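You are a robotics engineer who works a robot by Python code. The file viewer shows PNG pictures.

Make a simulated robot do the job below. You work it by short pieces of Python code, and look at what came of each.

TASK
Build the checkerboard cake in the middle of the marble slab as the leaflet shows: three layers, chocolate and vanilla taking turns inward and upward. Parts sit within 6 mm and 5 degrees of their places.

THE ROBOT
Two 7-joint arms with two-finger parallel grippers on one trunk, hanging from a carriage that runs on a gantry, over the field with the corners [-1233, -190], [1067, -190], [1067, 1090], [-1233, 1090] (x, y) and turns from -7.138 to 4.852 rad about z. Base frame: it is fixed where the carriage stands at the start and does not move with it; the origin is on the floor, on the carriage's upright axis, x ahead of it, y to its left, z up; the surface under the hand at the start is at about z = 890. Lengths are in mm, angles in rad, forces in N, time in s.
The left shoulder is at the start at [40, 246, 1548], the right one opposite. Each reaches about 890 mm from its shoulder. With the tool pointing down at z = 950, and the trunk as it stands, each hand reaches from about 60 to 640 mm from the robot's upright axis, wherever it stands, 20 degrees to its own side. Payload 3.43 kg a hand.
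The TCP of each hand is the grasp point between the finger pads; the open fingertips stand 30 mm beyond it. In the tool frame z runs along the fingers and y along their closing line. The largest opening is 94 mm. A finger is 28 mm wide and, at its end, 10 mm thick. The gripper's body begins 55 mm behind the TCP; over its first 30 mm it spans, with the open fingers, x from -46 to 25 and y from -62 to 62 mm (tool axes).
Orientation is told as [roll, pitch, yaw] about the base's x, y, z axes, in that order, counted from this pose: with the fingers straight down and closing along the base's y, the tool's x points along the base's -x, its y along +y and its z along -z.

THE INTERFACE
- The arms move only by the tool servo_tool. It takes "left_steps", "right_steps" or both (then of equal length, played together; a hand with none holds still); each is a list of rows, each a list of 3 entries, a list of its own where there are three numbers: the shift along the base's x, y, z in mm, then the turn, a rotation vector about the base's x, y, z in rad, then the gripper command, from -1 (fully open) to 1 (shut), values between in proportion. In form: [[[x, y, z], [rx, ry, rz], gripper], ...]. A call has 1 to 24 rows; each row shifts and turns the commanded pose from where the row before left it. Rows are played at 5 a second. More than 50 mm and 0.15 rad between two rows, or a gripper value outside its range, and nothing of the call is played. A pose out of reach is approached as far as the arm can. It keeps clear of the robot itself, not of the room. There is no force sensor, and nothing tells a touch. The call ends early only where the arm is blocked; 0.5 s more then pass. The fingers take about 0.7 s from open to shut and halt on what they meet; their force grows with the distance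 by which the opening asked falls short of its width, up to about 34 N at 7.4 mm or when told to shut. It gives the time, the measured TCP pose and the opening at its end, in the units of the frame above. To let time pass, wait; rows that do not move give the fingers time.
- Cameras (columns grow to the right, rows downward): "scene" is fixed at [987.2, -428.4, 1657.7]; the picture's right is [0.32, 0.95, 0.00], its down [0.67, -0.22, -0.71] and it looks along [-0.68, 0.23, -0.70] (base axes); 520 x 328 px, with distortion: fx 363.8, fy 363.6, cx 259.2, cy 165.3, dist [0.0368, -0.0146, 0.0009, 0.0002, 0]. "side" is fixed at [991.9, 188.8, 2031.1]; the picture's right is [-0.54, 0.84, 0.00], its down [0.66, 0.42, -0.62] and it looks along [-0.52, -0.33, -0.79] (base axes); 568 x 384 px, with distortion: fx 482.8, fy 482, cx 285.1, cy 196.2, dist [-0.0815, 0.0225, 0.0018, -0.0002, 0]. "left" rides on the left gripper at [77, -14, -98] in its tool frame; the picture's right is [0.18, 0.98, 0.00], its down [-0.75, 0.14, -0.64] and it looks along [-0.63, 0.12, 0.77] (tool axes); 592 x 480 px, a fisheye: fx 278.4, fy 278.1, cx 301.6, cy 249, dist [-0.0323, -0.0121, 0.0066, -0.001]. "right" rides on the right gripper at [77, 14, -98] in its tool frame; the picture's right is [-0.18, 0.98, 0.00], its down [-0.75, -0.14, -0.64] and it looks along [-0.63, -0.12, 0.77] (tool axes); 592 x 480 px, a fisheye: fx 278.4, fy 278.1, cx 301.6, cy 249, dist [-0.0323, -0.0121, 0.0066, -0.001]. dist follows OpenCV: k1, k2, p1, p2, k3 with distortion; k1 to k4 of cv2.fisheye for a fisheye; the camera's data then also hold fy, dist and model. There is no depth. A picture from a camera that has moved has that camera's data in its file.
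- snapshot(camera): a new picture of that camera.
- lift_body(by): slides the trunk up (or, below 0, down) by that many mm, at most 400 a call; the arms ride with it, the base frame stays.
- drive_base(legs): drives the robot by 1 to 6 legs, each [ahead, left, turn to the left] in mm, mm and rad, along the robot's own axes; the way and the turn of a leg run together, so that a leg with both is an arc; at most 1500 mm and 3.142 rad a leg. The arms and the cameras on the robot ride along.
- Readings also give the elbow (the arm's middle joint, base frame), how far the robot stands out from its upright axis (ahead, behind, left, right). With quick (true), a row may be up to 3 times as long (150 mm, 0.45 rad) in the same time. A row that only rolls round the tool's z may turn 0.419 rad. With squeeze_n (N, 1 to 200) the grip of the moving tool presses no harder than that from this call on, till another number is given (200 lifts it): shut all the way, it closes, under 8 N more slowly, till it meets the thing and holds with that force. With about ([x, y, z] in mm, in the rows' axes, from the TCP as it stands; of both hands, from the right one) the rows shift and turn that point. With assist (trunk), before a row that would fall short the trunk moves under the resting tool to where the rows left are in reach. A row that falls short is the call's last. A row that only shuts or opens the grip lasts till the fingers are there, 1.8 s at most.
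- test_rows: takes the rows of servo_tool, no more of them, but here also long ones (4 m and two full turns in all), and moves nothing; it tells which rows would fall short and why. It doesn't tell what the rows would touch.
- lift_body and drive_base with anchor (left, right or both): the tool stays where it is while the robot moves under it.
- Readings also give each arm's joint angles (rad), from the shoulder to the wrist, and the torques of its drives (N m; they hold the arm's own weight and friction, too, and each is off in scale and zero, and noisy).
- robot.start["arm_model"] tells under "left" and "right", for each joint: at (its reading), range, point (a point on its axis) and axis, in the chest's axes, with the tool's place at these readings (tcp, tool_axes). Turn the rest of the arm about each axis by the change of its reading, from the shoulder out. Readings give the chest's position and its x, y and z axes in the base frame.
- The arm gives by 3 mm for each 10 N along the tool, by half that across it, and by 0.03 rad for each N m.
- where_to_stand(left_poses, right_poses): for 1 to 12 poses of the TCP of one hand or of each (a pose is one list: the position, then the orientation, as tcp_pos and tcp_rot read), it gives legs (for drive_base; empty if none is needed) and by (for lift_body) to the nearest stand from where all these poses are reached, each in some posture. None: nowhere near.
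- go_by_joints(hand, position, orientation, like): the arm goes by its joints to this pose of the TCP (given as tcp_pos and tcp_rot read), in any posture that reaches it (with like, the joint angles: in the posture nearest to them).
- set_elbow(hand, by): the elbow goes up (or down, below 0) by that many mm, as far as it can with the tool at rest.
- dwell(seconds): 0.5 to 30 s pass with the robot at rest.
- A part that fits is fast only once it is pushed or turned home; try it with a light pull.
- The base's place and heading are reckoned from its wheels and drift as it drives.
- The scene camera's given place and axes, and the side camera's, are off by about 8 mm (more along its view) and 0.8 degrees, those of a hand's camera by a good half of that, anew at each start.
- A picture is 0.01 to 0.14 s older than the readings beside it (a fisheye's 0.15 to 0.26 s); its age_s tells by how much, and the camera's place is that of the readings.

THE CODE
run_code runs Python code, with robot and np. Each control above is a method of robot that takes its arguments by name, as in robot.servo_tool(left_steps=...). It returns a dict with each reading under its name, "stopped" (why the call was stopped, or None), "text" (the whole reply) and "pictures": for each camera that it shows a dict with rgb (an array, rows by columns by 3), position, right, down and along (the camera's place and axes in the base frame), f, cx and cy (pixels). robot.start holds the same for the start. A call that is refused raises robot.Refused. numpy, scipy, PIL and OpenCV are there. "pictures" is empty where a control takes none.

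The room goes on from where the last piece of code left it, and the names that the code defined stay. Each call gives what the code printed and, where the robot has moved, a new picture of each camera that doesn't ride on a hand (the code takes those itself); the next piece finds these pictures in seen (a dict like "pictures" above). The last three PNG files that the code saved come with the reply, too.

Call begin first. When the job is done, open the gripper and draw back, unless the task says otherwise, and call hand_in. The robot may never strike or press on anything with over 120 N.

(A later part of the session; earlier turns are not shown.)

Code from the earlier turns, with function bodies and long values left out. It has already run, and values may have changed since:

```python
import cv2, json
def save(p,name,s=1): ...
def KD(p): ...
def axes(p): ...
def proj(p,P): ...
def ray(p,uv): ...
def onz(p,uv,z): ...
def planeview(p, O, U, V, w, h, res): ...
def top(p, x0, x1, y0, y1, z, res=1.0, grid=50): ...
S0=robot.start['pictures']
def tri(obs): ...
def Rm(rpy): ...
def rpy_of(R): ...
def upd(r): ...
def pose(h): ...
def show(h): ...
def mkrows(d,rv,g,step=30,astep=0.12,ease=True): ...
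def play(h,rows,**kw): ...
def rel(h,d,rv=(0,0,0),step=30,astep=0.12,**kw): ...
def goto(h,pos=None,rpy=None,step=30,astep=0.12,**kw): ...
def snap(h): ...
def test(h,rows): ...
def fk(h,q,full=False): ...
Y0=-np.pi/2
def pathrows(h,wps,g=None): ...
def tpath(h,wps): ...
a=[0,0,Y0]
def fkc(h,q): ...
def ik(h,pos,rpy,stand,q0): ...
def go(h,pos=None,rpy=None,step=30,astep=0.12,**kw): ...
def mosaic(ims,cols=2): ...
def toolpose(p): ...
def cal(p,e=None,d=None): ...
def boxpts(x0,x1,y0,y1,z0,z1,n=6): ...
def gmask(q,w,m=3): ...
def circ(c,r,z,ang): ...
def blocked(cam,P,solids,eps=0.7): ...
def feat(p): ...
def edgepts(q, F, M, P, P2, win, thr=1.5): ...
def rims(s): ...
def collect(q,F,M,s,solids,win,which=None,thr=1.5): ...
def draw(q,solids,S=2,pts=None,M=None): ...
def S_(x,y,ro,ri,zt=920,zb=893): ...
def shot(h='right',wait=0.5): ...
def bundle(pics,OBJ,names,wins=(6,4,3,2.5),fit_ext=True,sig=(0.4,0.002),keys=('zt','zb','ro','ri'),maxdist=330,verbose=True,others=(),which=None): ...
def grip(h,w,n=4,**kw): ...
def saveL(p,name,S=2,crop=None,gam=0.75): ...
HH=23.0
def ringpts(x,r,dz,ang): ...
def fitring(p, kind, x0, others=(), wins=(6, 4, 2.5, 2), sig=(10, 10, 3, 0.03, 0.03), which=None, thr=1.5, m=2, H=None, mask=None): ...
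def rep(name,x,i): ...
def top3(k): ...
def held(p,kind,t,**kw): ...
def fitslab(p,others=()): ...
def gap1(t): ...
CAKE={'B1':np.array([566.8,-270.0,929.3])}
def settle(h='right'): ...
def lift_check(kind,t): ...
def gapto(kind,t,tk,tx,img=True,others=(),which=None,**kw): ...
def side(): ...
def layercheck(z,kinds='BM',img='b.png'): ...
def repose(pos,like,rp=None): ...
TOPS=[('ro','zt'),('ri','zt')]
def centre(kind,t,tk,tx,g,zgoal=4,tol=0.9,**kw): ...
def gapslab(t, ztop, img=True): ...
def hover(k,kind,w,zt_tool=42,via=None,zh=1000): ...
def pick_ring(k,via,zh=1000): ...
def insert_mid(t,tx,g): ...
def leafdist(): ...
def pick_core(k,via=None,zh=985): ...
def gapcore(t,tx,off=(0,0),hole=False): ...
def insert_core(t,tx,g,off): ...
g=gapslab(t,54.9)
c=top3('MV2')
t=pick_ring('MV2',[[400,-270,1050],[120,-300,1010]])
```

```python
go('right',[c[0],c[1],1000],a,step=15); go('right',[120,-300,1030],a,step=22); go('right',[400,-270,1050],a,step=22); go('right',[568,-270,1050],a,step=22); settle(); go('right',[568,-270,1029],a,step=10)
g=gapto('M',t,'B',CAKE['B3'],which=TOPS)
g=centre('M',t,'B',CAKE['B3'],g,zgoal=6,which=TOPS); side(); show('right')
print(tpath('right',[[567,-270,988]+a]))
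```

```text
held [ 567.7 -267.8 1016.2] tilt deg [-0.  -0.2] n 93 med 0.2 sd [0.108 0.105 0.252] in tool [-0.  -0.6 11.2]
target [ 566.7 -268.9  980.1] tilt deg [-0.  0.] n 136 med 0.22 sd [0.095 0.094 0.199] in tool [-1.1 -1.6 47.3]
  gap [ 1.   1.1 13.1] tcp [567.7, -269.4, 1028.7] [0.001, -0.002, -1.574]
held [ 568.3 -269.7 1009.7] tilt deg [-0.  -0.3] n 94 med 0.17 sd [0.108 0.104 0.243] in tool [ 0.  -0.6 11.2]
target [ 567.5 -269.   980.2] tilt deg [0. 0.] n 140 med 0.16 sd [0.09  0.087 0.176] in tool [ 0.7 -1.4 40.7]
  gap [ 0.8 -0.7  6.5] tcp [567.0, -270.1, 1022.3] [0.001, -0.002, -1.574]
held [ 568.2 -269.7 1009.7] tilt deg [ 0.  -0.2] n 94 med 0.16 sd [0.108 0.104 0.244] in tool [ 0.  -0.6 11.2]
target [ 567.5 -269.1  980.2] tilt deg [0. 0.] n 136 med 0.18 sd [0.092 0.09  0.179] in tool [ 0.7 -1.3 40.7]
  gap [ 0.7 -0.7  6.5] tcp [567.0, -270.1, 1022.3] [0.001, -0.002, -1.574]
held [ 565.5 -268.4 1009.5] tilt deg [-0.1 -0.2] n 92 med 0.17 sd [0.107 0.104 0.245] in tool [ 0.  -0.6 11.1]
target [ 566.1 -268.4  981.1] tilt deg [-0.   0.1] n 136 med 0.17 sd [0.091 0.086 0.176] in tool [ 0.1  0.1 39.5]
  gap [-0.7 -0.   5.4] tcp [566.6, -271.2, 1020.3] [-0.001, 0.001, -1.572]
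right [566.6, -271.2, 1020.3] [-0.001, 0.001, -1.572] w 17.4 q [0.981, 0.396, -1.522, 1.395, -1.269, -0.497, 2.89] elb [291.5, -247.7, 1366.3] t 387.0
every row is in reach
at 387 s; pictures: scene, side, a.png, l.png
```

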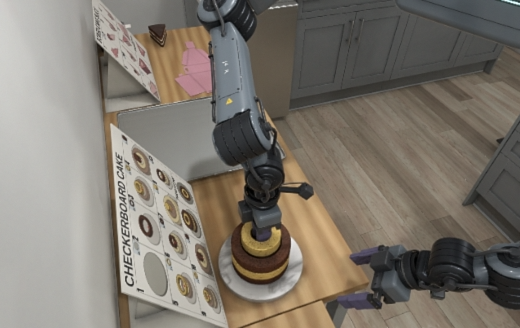

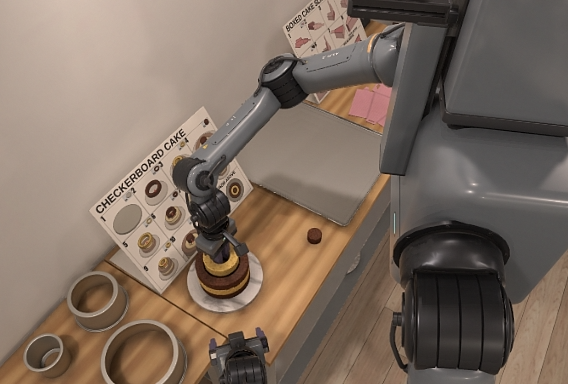

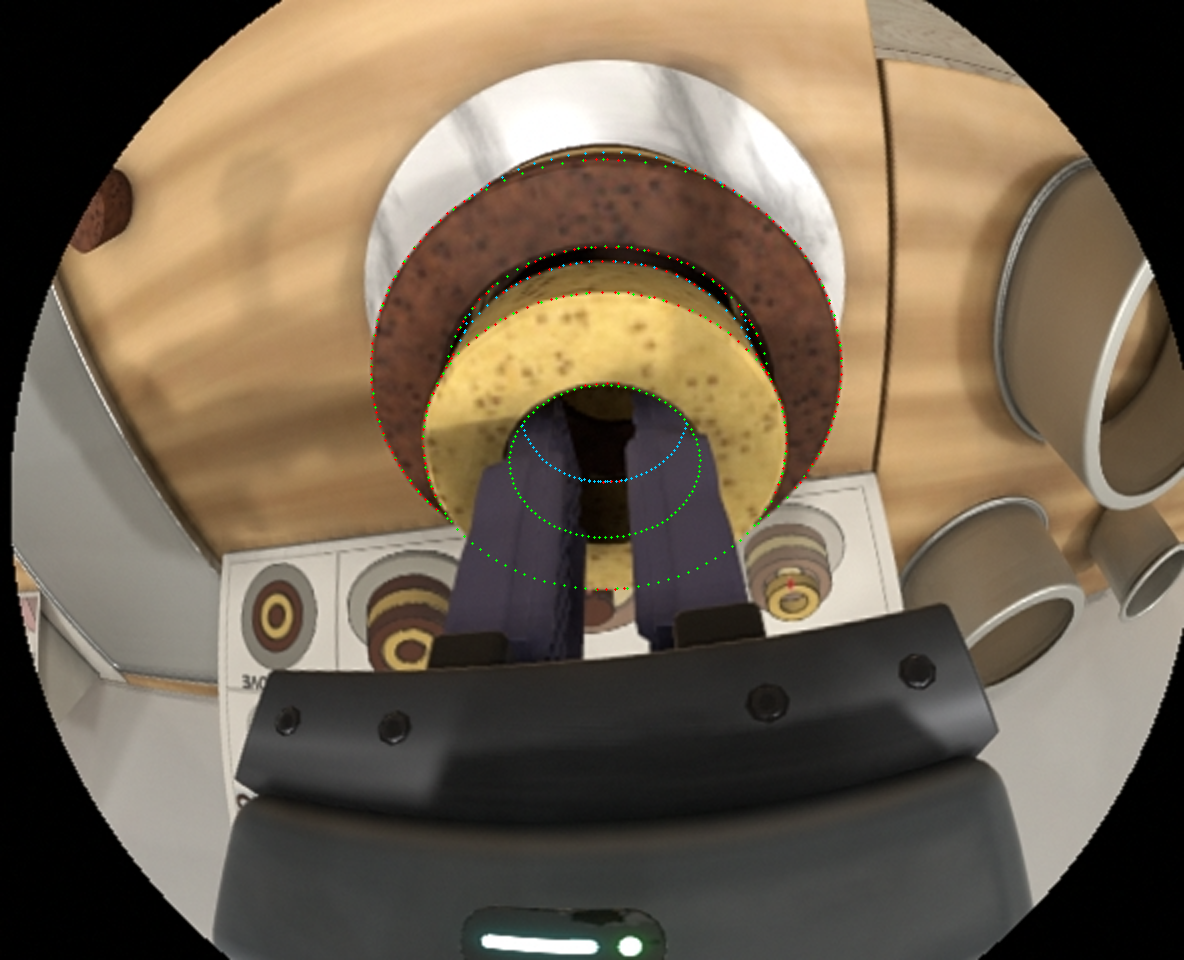

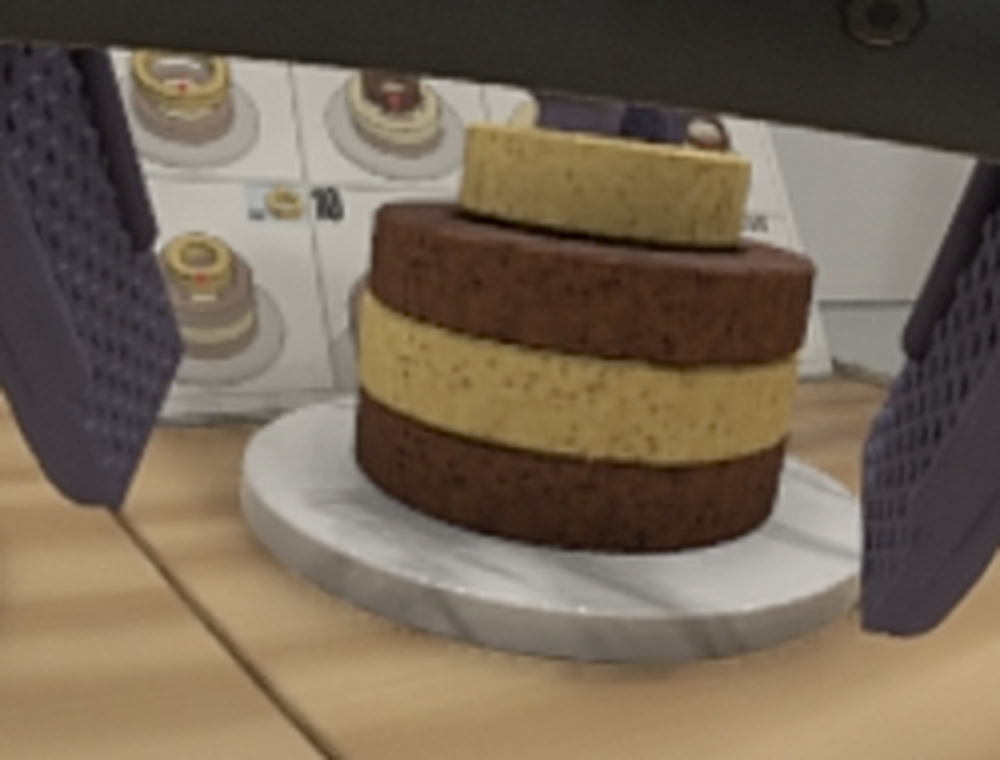

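```python
g=insert_mid(t,CAKE['B3'],g*[0.6,0.6,1])
```

```text
held [ 566.  -269.7 1000.4] tilt deg [-0.2 -0.2] n 94 med 0.27 sd [0.106 0.11  0.249] in tool [-0.  -0.6 11.2]
target [ 568.  -270.1  981.8] tilt deg [-0.   0.1] n 147 med 0.22 sd [0.087 0.084 0.16 ] in tool [-0.5  1.4 29.7]
  gap [-2.   0.5 -4.5] tcp [565.6, -270.7, 1010.8] [-0.001, 0.001, -1.572]
held [ 566.7 -268.4  986.9] tilt deg [-0.1 -0.3] n 80 med 0.22 sd [0.105 0.126 0.256] in tool [ 0.1 -0.6 11.1]
target [ 566.4 -268.6  982.8] tilt deg [-0.1  0.1] n 156 med 0.24 sd [0.084 0.079 0.138] in tool [-0.  -0.9 15.1]
  gap [  0.2   0.1 -18.9] tcp [567.4, -270.1, 996.6] [-0.001, 0.001, -1.572]
held [ 565.9 -268.6  981.5] tilt deg [ 0.  -0.1] n 81 med 0.21 sd [0.103 0.124 0.253] in tool [ 0.1 -0.7 11. ]
target [ 566.4 -268.2  980.7] tilt deg [0.  0.1] n 152 med 0.18 sd [0.075 0.065 0.131] in tool [ 0.5 -0.2 11.7]
  gap [ -0.5  -0.4 -22.2] tcp [567.1, -271.5, 993.9] [-0.002, 0.001, -1.572]
at 392 s; pictures: scene, side, a.png, l.png
```

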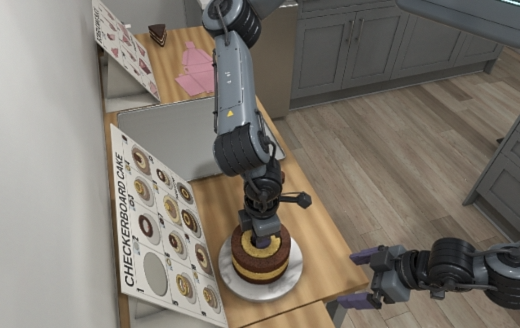

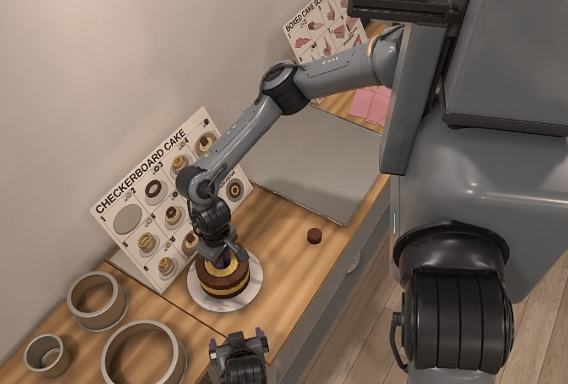

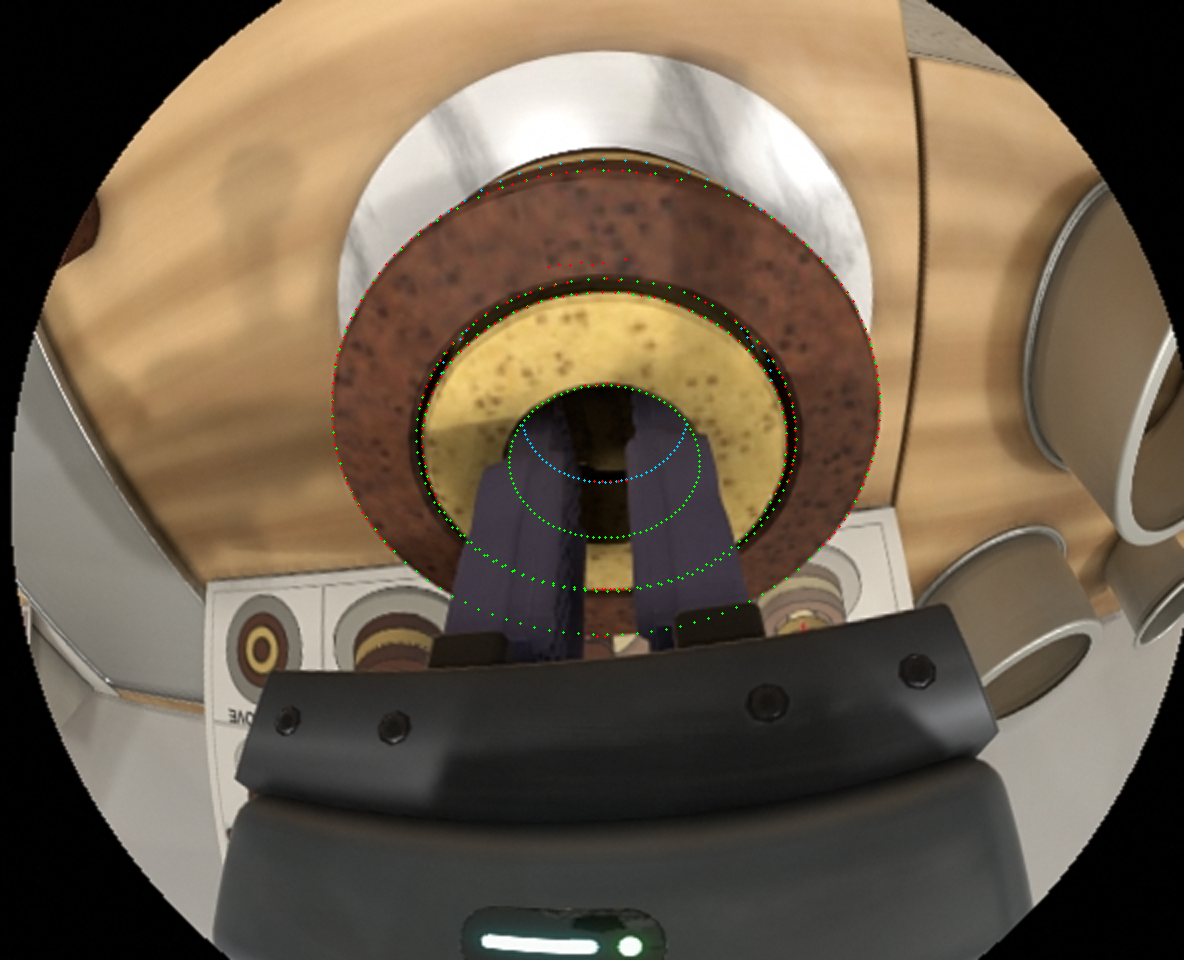

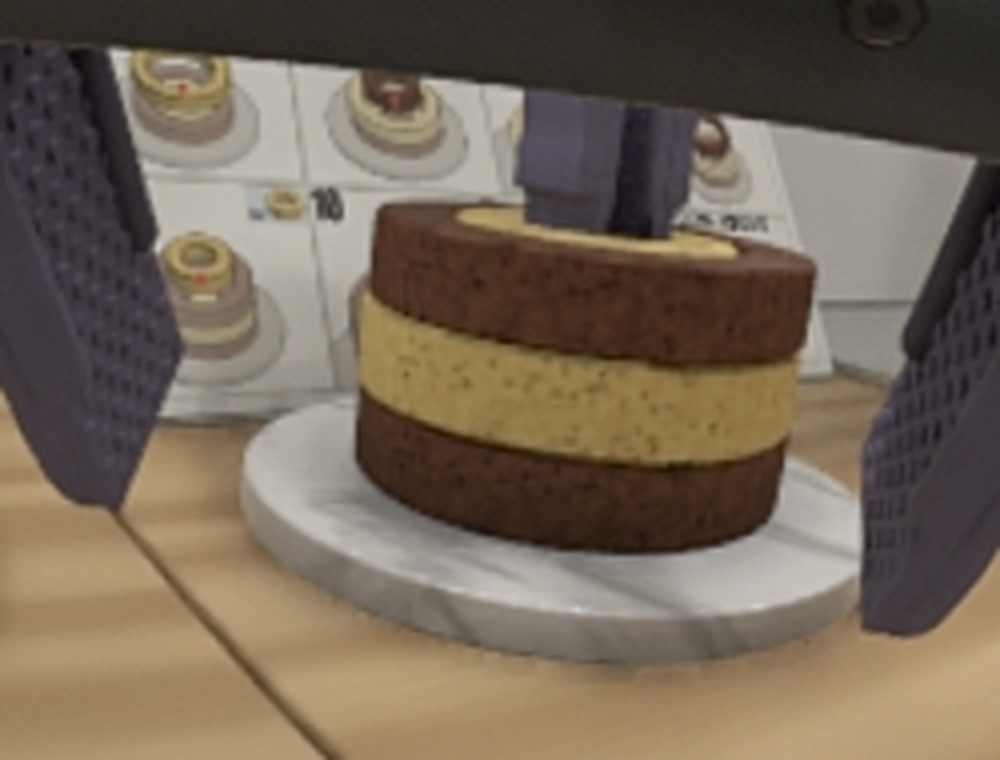

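```python
print(grip('right',2,4)); rel('right',[0,0,45],step=10); go('right',[567,-297,1052],a)
o=layercheck(981.4,'BM'); show('right')
c=top3('CC2')
for rp in (a,[0,0,Y0+0.5]):
    print(tpath('right',[[420,-240,1045]+rp,[c[0],c[1],990]+rp,[c[0],c[1],932]+rp,[c[0],c[1],1000]+rp,[430,-220,1055]+rp,[567,-270,1058]+rp,[567,-270,1010]+rp]))
```

```text
2.3
B [ 566.9 -270.6  980.8] tilt deg [ 2.8 -1.4] n 143 med 0.37 sd [0.229 0.156 0.274] in tool [26.3 -2.9 70.2]
M [ 567.5 -268.7  981.5] tilt deg [0.3 0. ] n 151 med 0.18 sd [0.111 0.105 0.34 ] in tool [28.2 -2.2 69.5]
{'B': [-1.1, -2.7, 77.6], 'M': [-0.4, -0.7, 78.4]}
right [568.1, -297.8, 1050.7] [0.005, -0.002, -1.572] w 2.3 q [1.037, 0.408, -1.487, 1.384, -1.325, -0.45, 2.876] elb [292.0, -261.5, 1386.1] t 397.1
every row is in reach
every row is in reach
at 397 s; pictures: scene, side, b.png
```

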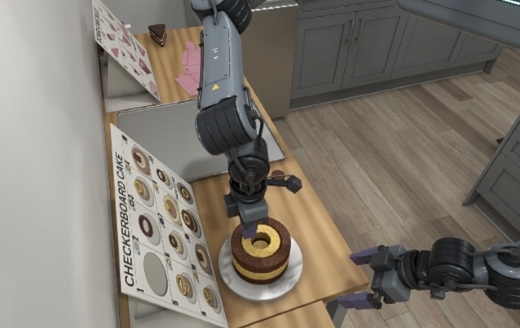

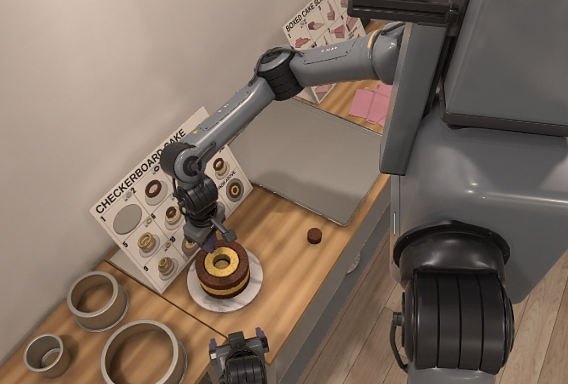

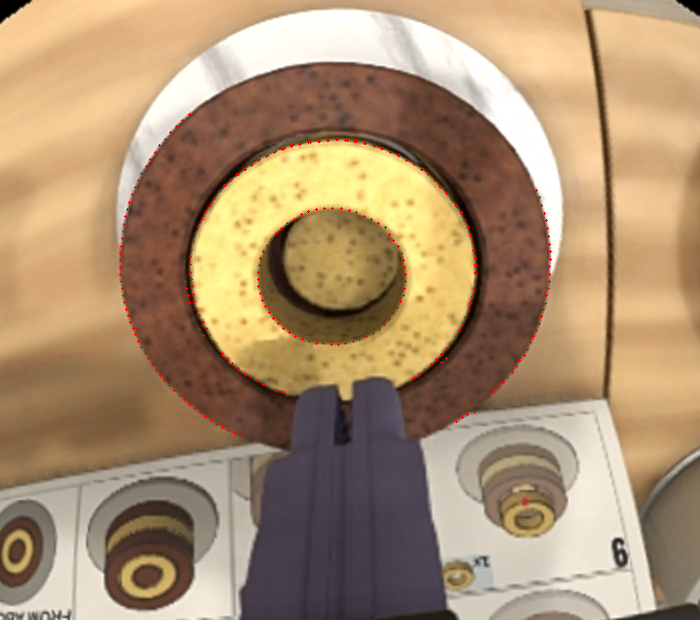

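```python
a=[0,0,Y0+0.35]
t=pick_core('CC2',via=[[420,-240,1050]],zh=990); show('right')
print(tpath('right',[[c[0],c[1],1000]+a,[430,-220,1058]+a,[567,-270,1060]+a,[567,-270,1010]+a]))
```

```text
CC2 [ 331.8 -131.2  914.3] tilt deg [-0. -0.] n 70 med 0.15 sd [0.129 0.291 0.503] in tool [-2.6 -1.  42.8]
CC2 [ 331.  -131.5  914.3] tilt deg [-0. -0.] n 70 med 0.14 sd [0.127 0.284 0.499] in tool [ 0.1 -0.5 42.6]
right [330.4, -132.6, 958.1] [-0.002, 0.001, -1.216] w 52.8 q [0.658, 0.998, -1.712, 1.936, -0.759, -0.73, 2.278] elb [81.9, -184.3, 1379.6] t 405.7
CC2 [ 332.  -132.2  913.3] tilt deg [-0. -0.] n 67 med 0.15 sd [0.115 0.251 0.391] in tool [ 1.6 -0.9 21.7]
44.1 40.0
CC2 [ 332.7 -131.5  914.8] tilt deg [-0.5  0. ] n 49 med 0.15 sd [0.214 0.315 0.472] in tool [-0.8 -0.6 21.9]
held [ 330.7 -132.   927.2] tilt deg [-0.6 -0.3] n 47 med 0.17 sd [0.267 0.321 0.497] in tool [-0.7 -0.7 22. ]
right [332.4, -133.8, 950.2] [-0.002, 0.001, -1.216] w 40.0 q [0.665, 0.99, -1.733, 1.918, -0.737, -0.723, 2.267] elb [82.0, -185.0, 1379.5] t 413.7
every row is in reach
at 414 s; pictures: scene, side, a.png, b.png
```

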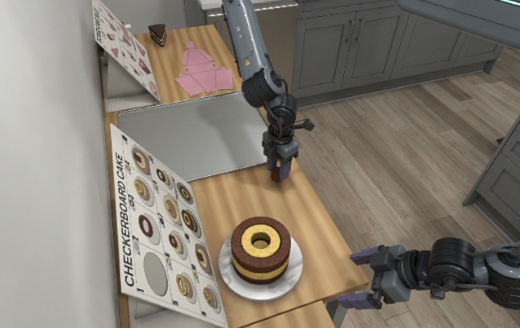

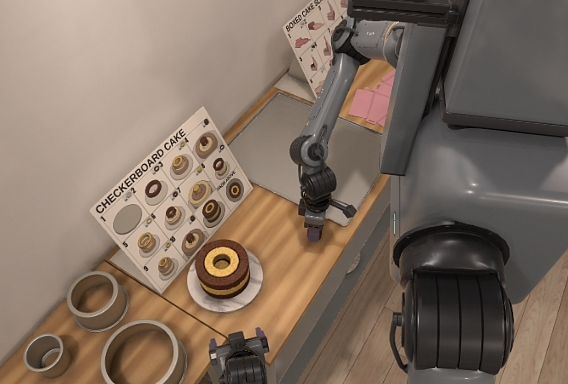

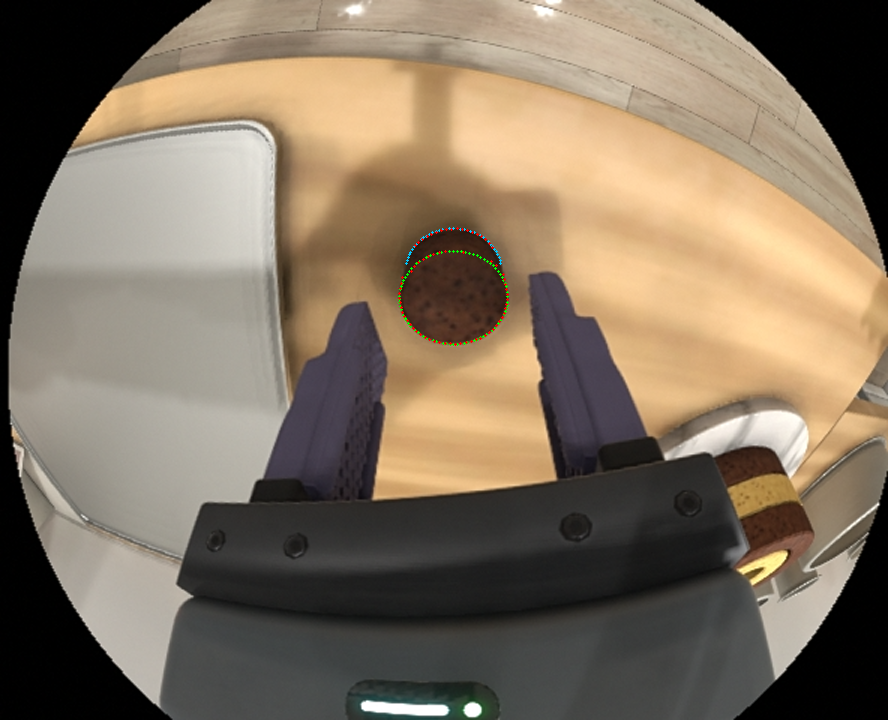

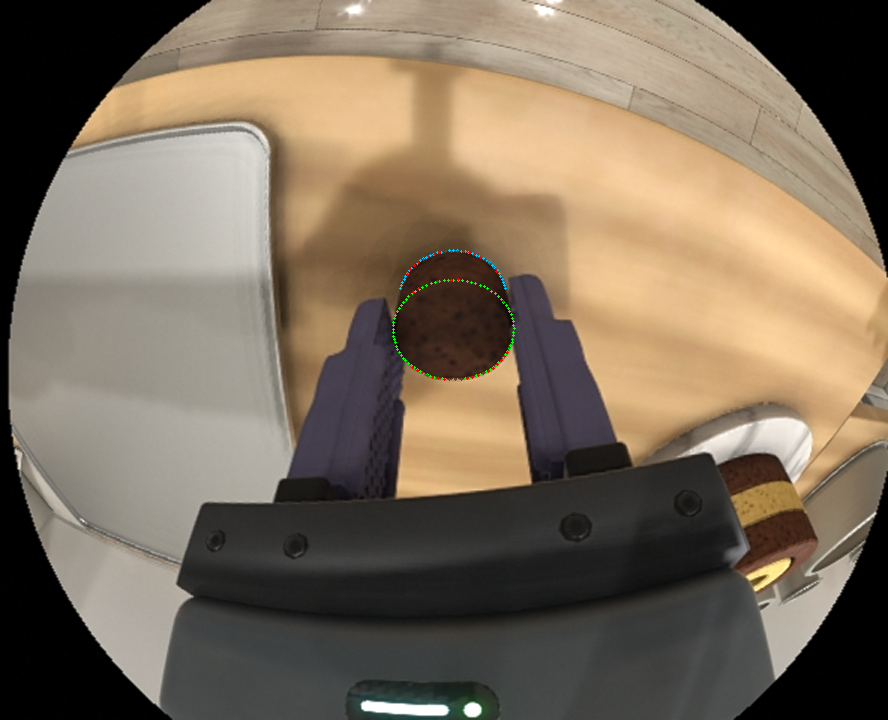

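```python
go('right',[c[0],c[1],1000],a,step=15); go('right',[430,-220,1060],a,step=22); go('right',[568,-270,1060],a,step=22); settle(); go('right',[568,-269.5,1039],a,step=10)
g=gapto('C',t,'M',CAKE['B3'],which=TOPS)
g=centre('C',t,'M',CAKE['B3'],g,zgoal=6,which=TOPS); side(); show('right')
print(tpath('right',[[567,-270,1008]+a]))
```

```text
held [ 567.1 -270.1 1018.2] tilt deg [-0.1  0.1] n 48 med 0.22 sd [0.232 0.305 0.513] in tool [-0.7 -0.8 21.9]
target [ 566.1 -270.   982.4] tilt deg [0. 0.] n 79 med 0.2 sd [0.113 0.167 0.599] in tool [-0.4 -1.7 57.6]
  gap [ 1.  -0.1 12.7] tcp [567.0, -269.8, 1039.9] [0.001, 0.001, -1.222]
held [ 566.3 -269.6 1010.2] tilt deg [-0.1  0.2] n 44 med 0.19 sd [0.24  0.32  0.578] in tool [-0.7 -0.8 21.8]
target [ 566.4 -268.8  982. ] tilt deg [-0.  0.] n 81 med 0.19 sd [0.116 0.148 0.429] in tool [-0.1 -0.4 50. ]
  gap [-0.1 -0.8  5.2] tcp [565.9, -269.9, 1032.9] [0.001, 0.001, -1.222]
right [565.9, -269.9, 1032.9] [0.001, 0.001, -1.222] w 40.0 q [1.049, 0.401, -1.597, 1.433, -1.258, -0.436, 2.599] elb [295.3, -260.7, 1387.1] t 422.3
every row is in reach
at 422 s; pictures: scene, side, a.png, l.png
```

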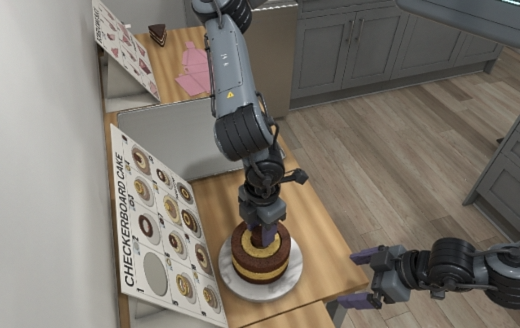

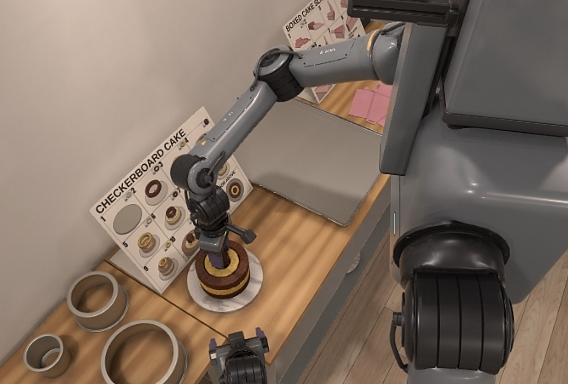

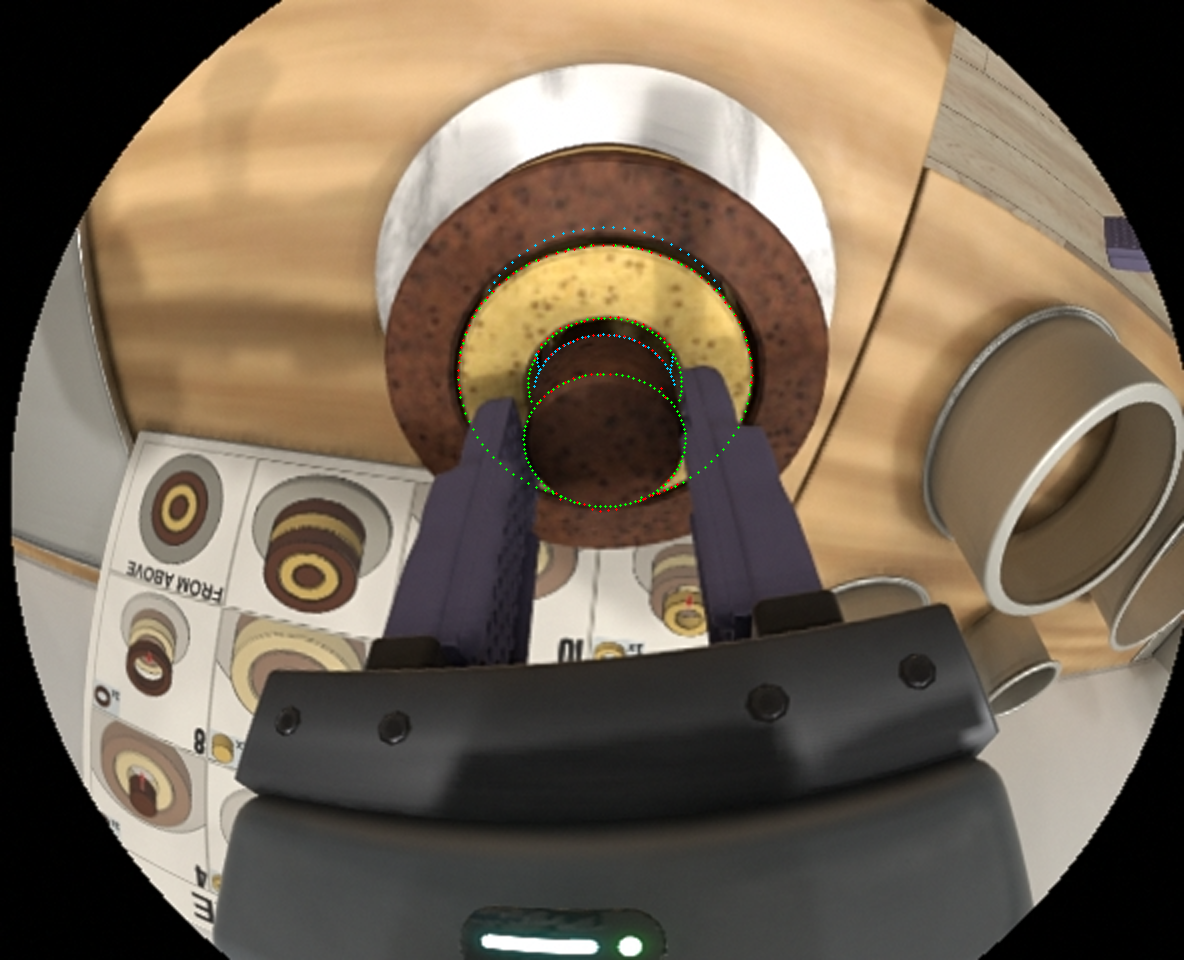

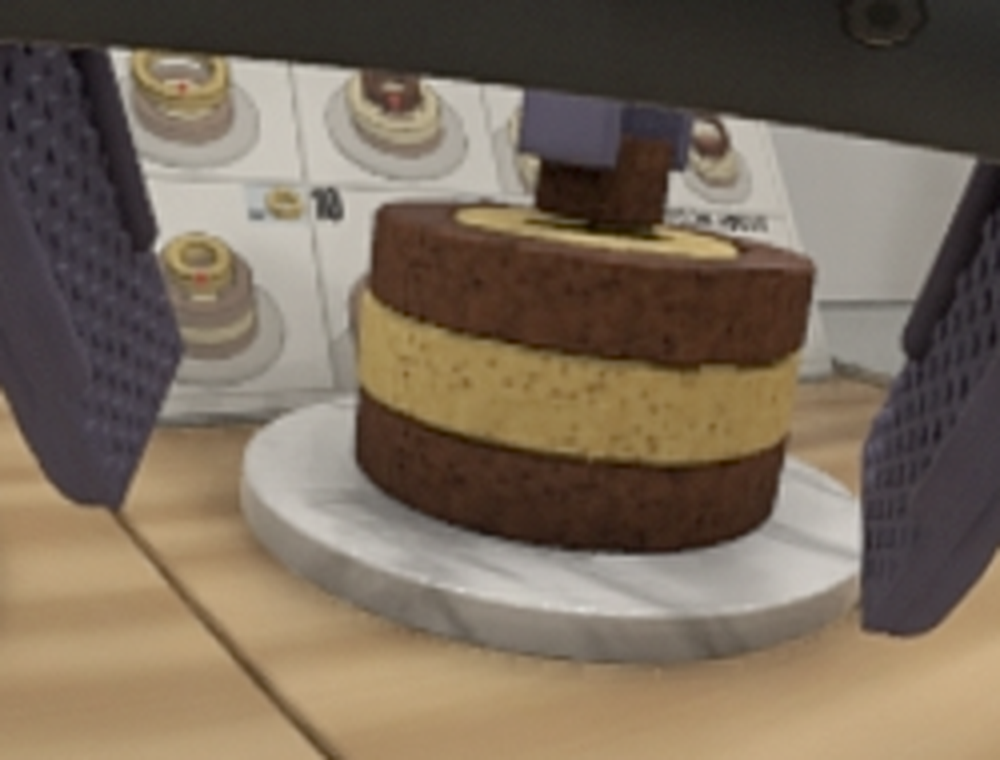

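```python
RO=[('ro','zt')]
rel('right',[-g[0]*.6,-g[1]*.6,-g[2]-5],step=4); g=gapto('C',t,'M',CAKE['B3'],which=RO); assert g[2]<-2
rel('right',[-g[0]*.5,-g[1]*.5,32.0-t[2]-HH-g[2]],step=4); g=gapto('C',t,'M',CAKE['B3'],which=RO); side()
```

```text
held [ 566.8 -269.8  999.2] tilt deg [-0.2 -0.2] n 47 med 0.19 sd [0.23  0.31  0.504] in tool [-0.9 -0.7 22.1]
target [ 566.2 -270.5  981.3] tilt deg [0. 0.] n 68 med 0.12 sd [0.118 0.145 0.318] in tool [-1.4 -1.6 40. ]
  gap [ 0.6  0.7 -5.1] tcp [566.1, -269.6, 1022.1] [0.001, 0.001, -1.222]
held [ 565.8 -270.9  991. ] tilt deg [-0.2 -0.2] n 41 med 0.14 sd [0.207 0.425 0.654] in tool [-0.9 -0.8 22.2]
target [ 565.4 -270.3  981.6] tilt deg [ 0. -0.] n 66 med 0.11 sd [0.117 0.143 0.305] in tool [-0.3 -0.9 31.5]
  gap [  0.3  -0.6 -13.6] tcp [566.7, -270.3, 1014.9] [0.001, 0.001, -1.222]
at 425 s; pictures: scene, side, a.png, l.png
```

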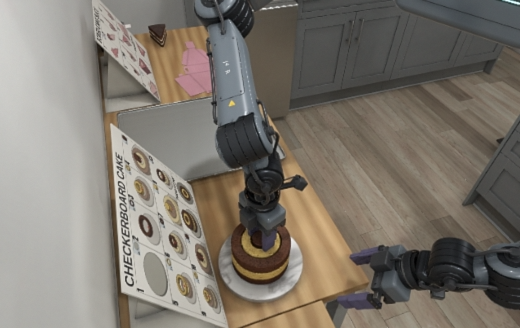

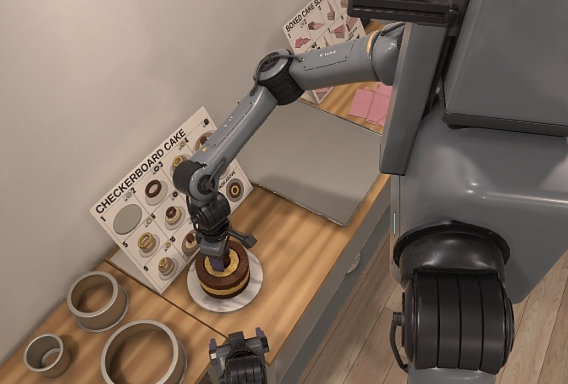

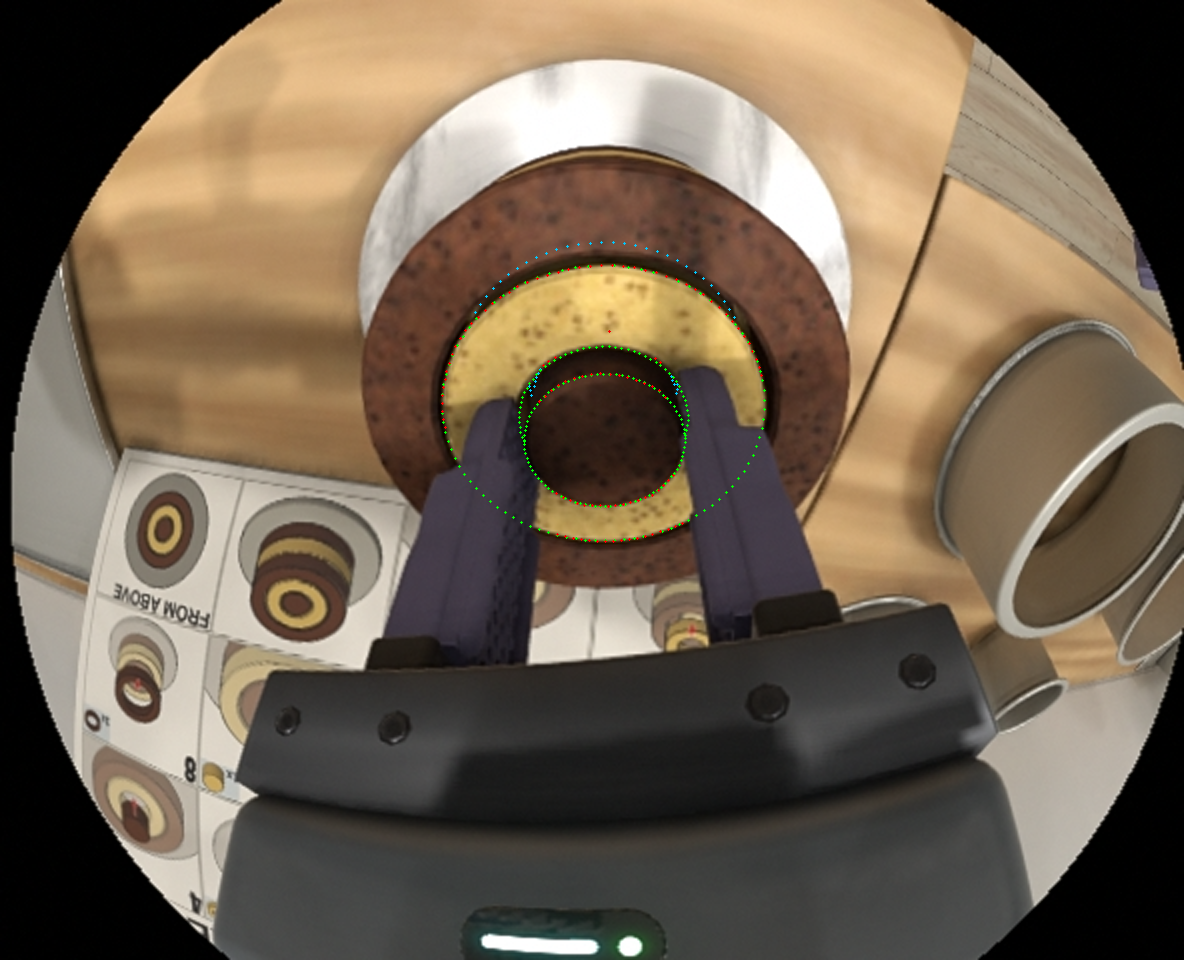

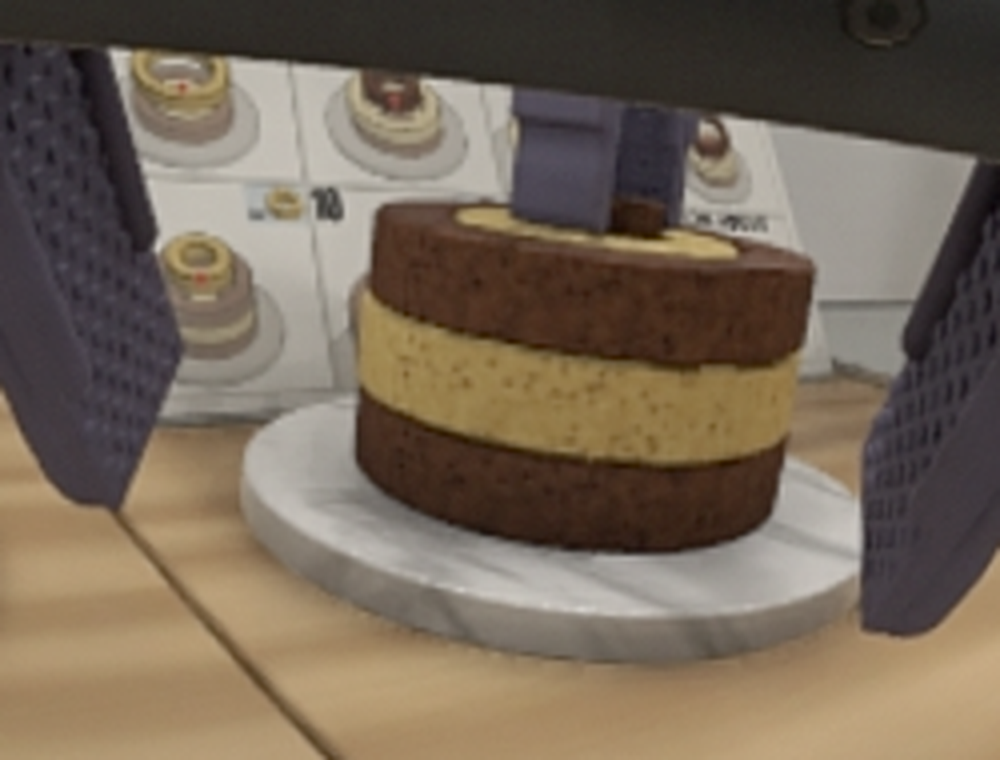

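```python
print(grip('right',47,5)); rel('right',[0,0,35],step=10); print(grip('right',94,3,squeeze_n=200))
FIN=[]
for pos,rp in (((580,-305,1055),a),((520,-270,1060),[0,0,Y0+0.5]),((480,-215,1045),[0,0,Y0+0.9])):
    try:
        go('right',pos,rp,step=20); p=shot(); FIN.append(p)
    except RuntimeError as ex: print(ex); continue
    cc=CAKE['B3']
    xb,ib=fitring(p,'B',cc,which=RO,wins=(6,4,2.5,2),sig=(5,5,2,0.02,0.02))
    xm,im_=fitring(p,'M',xb[:3],which=TOPS,wins=(3,2.5,2),sig=(3,3,2,0.02,0.02))
    xs,js=fitslab(p,[S_(xb[0],xb[1],69,0,xb[2]+1,904)])
    print('B',(xb[:3]-xs[:3]).round(1),np.degrees(xb[3:]).round(1),ib['med'],'M',(xm[:3]-xs[:3]).round(1),np.degrees(xm[3:]).round(1),im_['med'],'slab',xs[:3].round(1),js['med'])
    p['ref']=(xs,xb)
side()
ims=[]
for p in FIN:
    xs,xb=p['ref']; im=planeview(cal(p),[xs[0]-75,xs[1]+75,xb[2]+0.5],[1,0,0],[0,-1,0],600,600,0.25).copy()
    im=(255*(im/255.)**0.7).astype(np.uint8)
    for r_ in(20.2,43.2,67.2):
        for an in np.linspace(0,2*np.pi,48,endpoint=False): cv2.circle(im,(int(round(300+4*r_*np.cos(an))),int(round(300+4*r_*np.sin(an)))),1,(0,255,0),-1)
    ims.append(im)
save(mosaic(ims,3),'a.png')
```

```text
46.9
94.4
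B [-0.  -0.3 78.1] [0.  0.1] 0.12 M [-0.6 -0.9 78.7] [0.7 0. ] 0.21 slab [ 567.9 -269.4  903.5] 0.07
B [-2.6  2.2 78. ] [-1.8 -1.7] 0.37 M [-0.6 -0.6 78.1] [ 0.1 -0.3] 0.13 slab [ 568.6 -268.3  904.5] 0.09
B [ 1.2 -0.8 78.7] [0.9 0.9] 0.19 M [ 0.  -0.6 78.6] [-0.3 -0.3] 0.19 slab [ 567.3 -269.3  902.4] 0.13
at 435 s; pictures: scene, side, l.png, a.png
```

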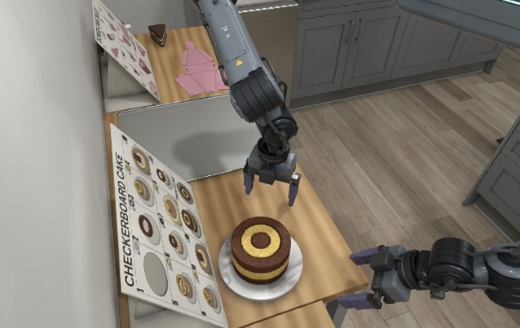

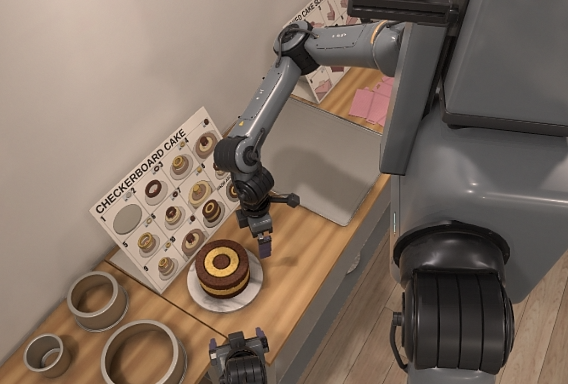

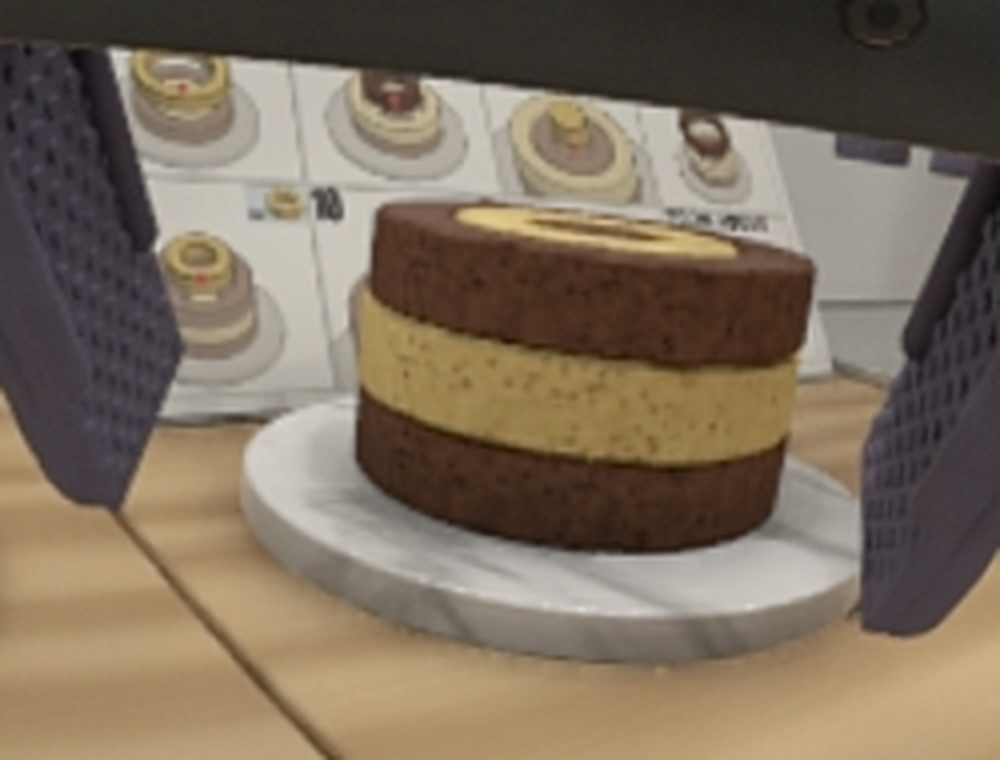

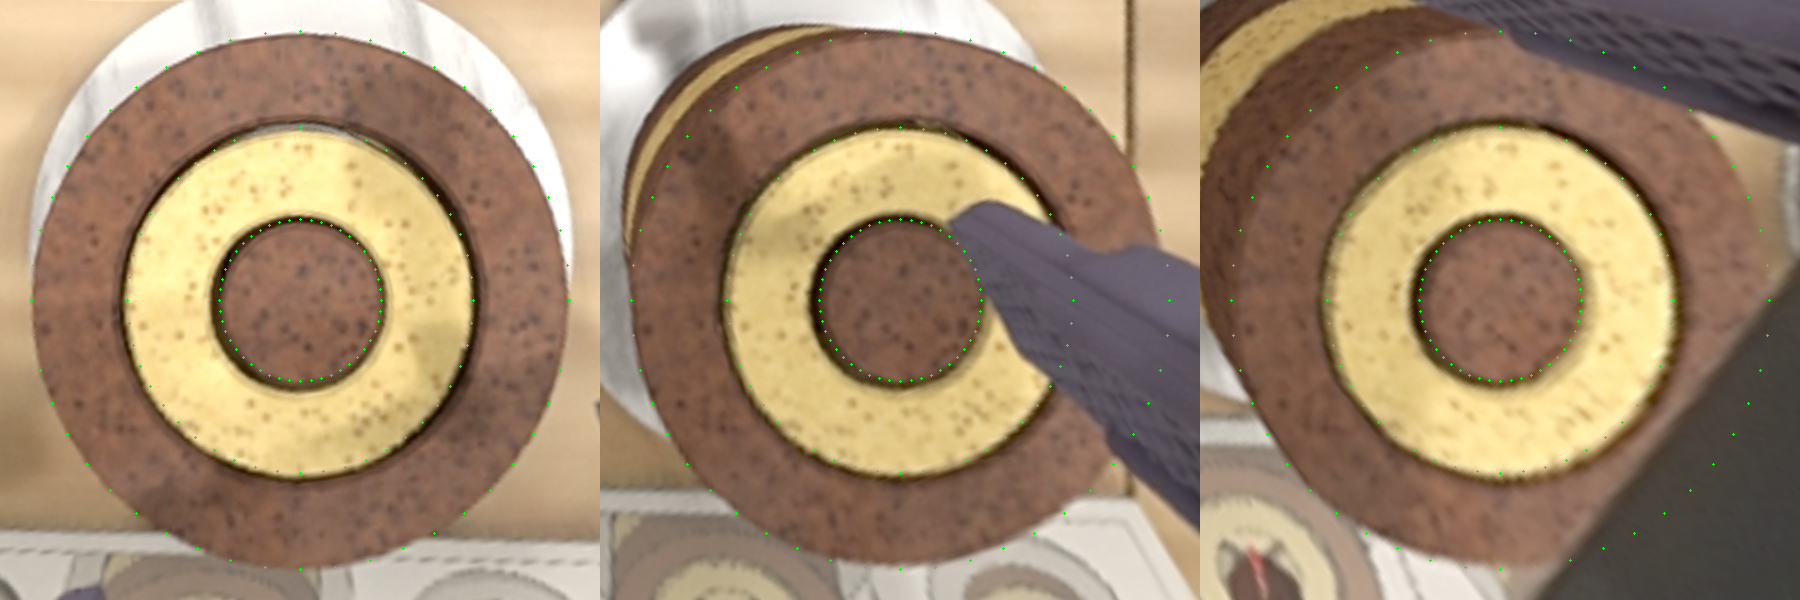

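```python
for h,pos,rp in (('right',[300,-160,1090],[0,0,Y0+0.3]),('right',[100,-100,1130],[0,0,Y0]),('left',[830,-30,1060],[0,-0.6,-2.1]),('left',[950,30,1110],[0,-0.5,-1.7])):
    try: go(h,pos,rp,step=25)
    except RuntimeError as ex: print(h,ex)
upd(robot.dwell(seconds=2)); show('right'); show('left')
s1=robot.snapshot(camera='scene')['pictures']['scene']; s2=robot.snapshot(camera='side')['pictures']['side']
save(mosaic([S0['scene'],s1],2),'a.png',1.6); save(mosaic([S0['side'],s2],2),'b.png',1.5)
```

```text
right [97.3, -98.0, 1131.1] [-0.004, 0.004, -1.567] w 94.4 q [0.819, 2.023, -1.861, 2.37, -0.602, -0.377, 2.073] elb [-53.8, 1.7, 1624.7] t 445.8
left [947.4, 29.5, 1110.2] [0.003, -0.501, -1.703] w 93.8 q [-0.623, 0.737, 0.384, 2.157, -1.101, -0.504, 0.892] elb [899.2, 437.2, 1333.8] t 445.8
at 446 s; pictures: scene, side, a.png, b.png
```

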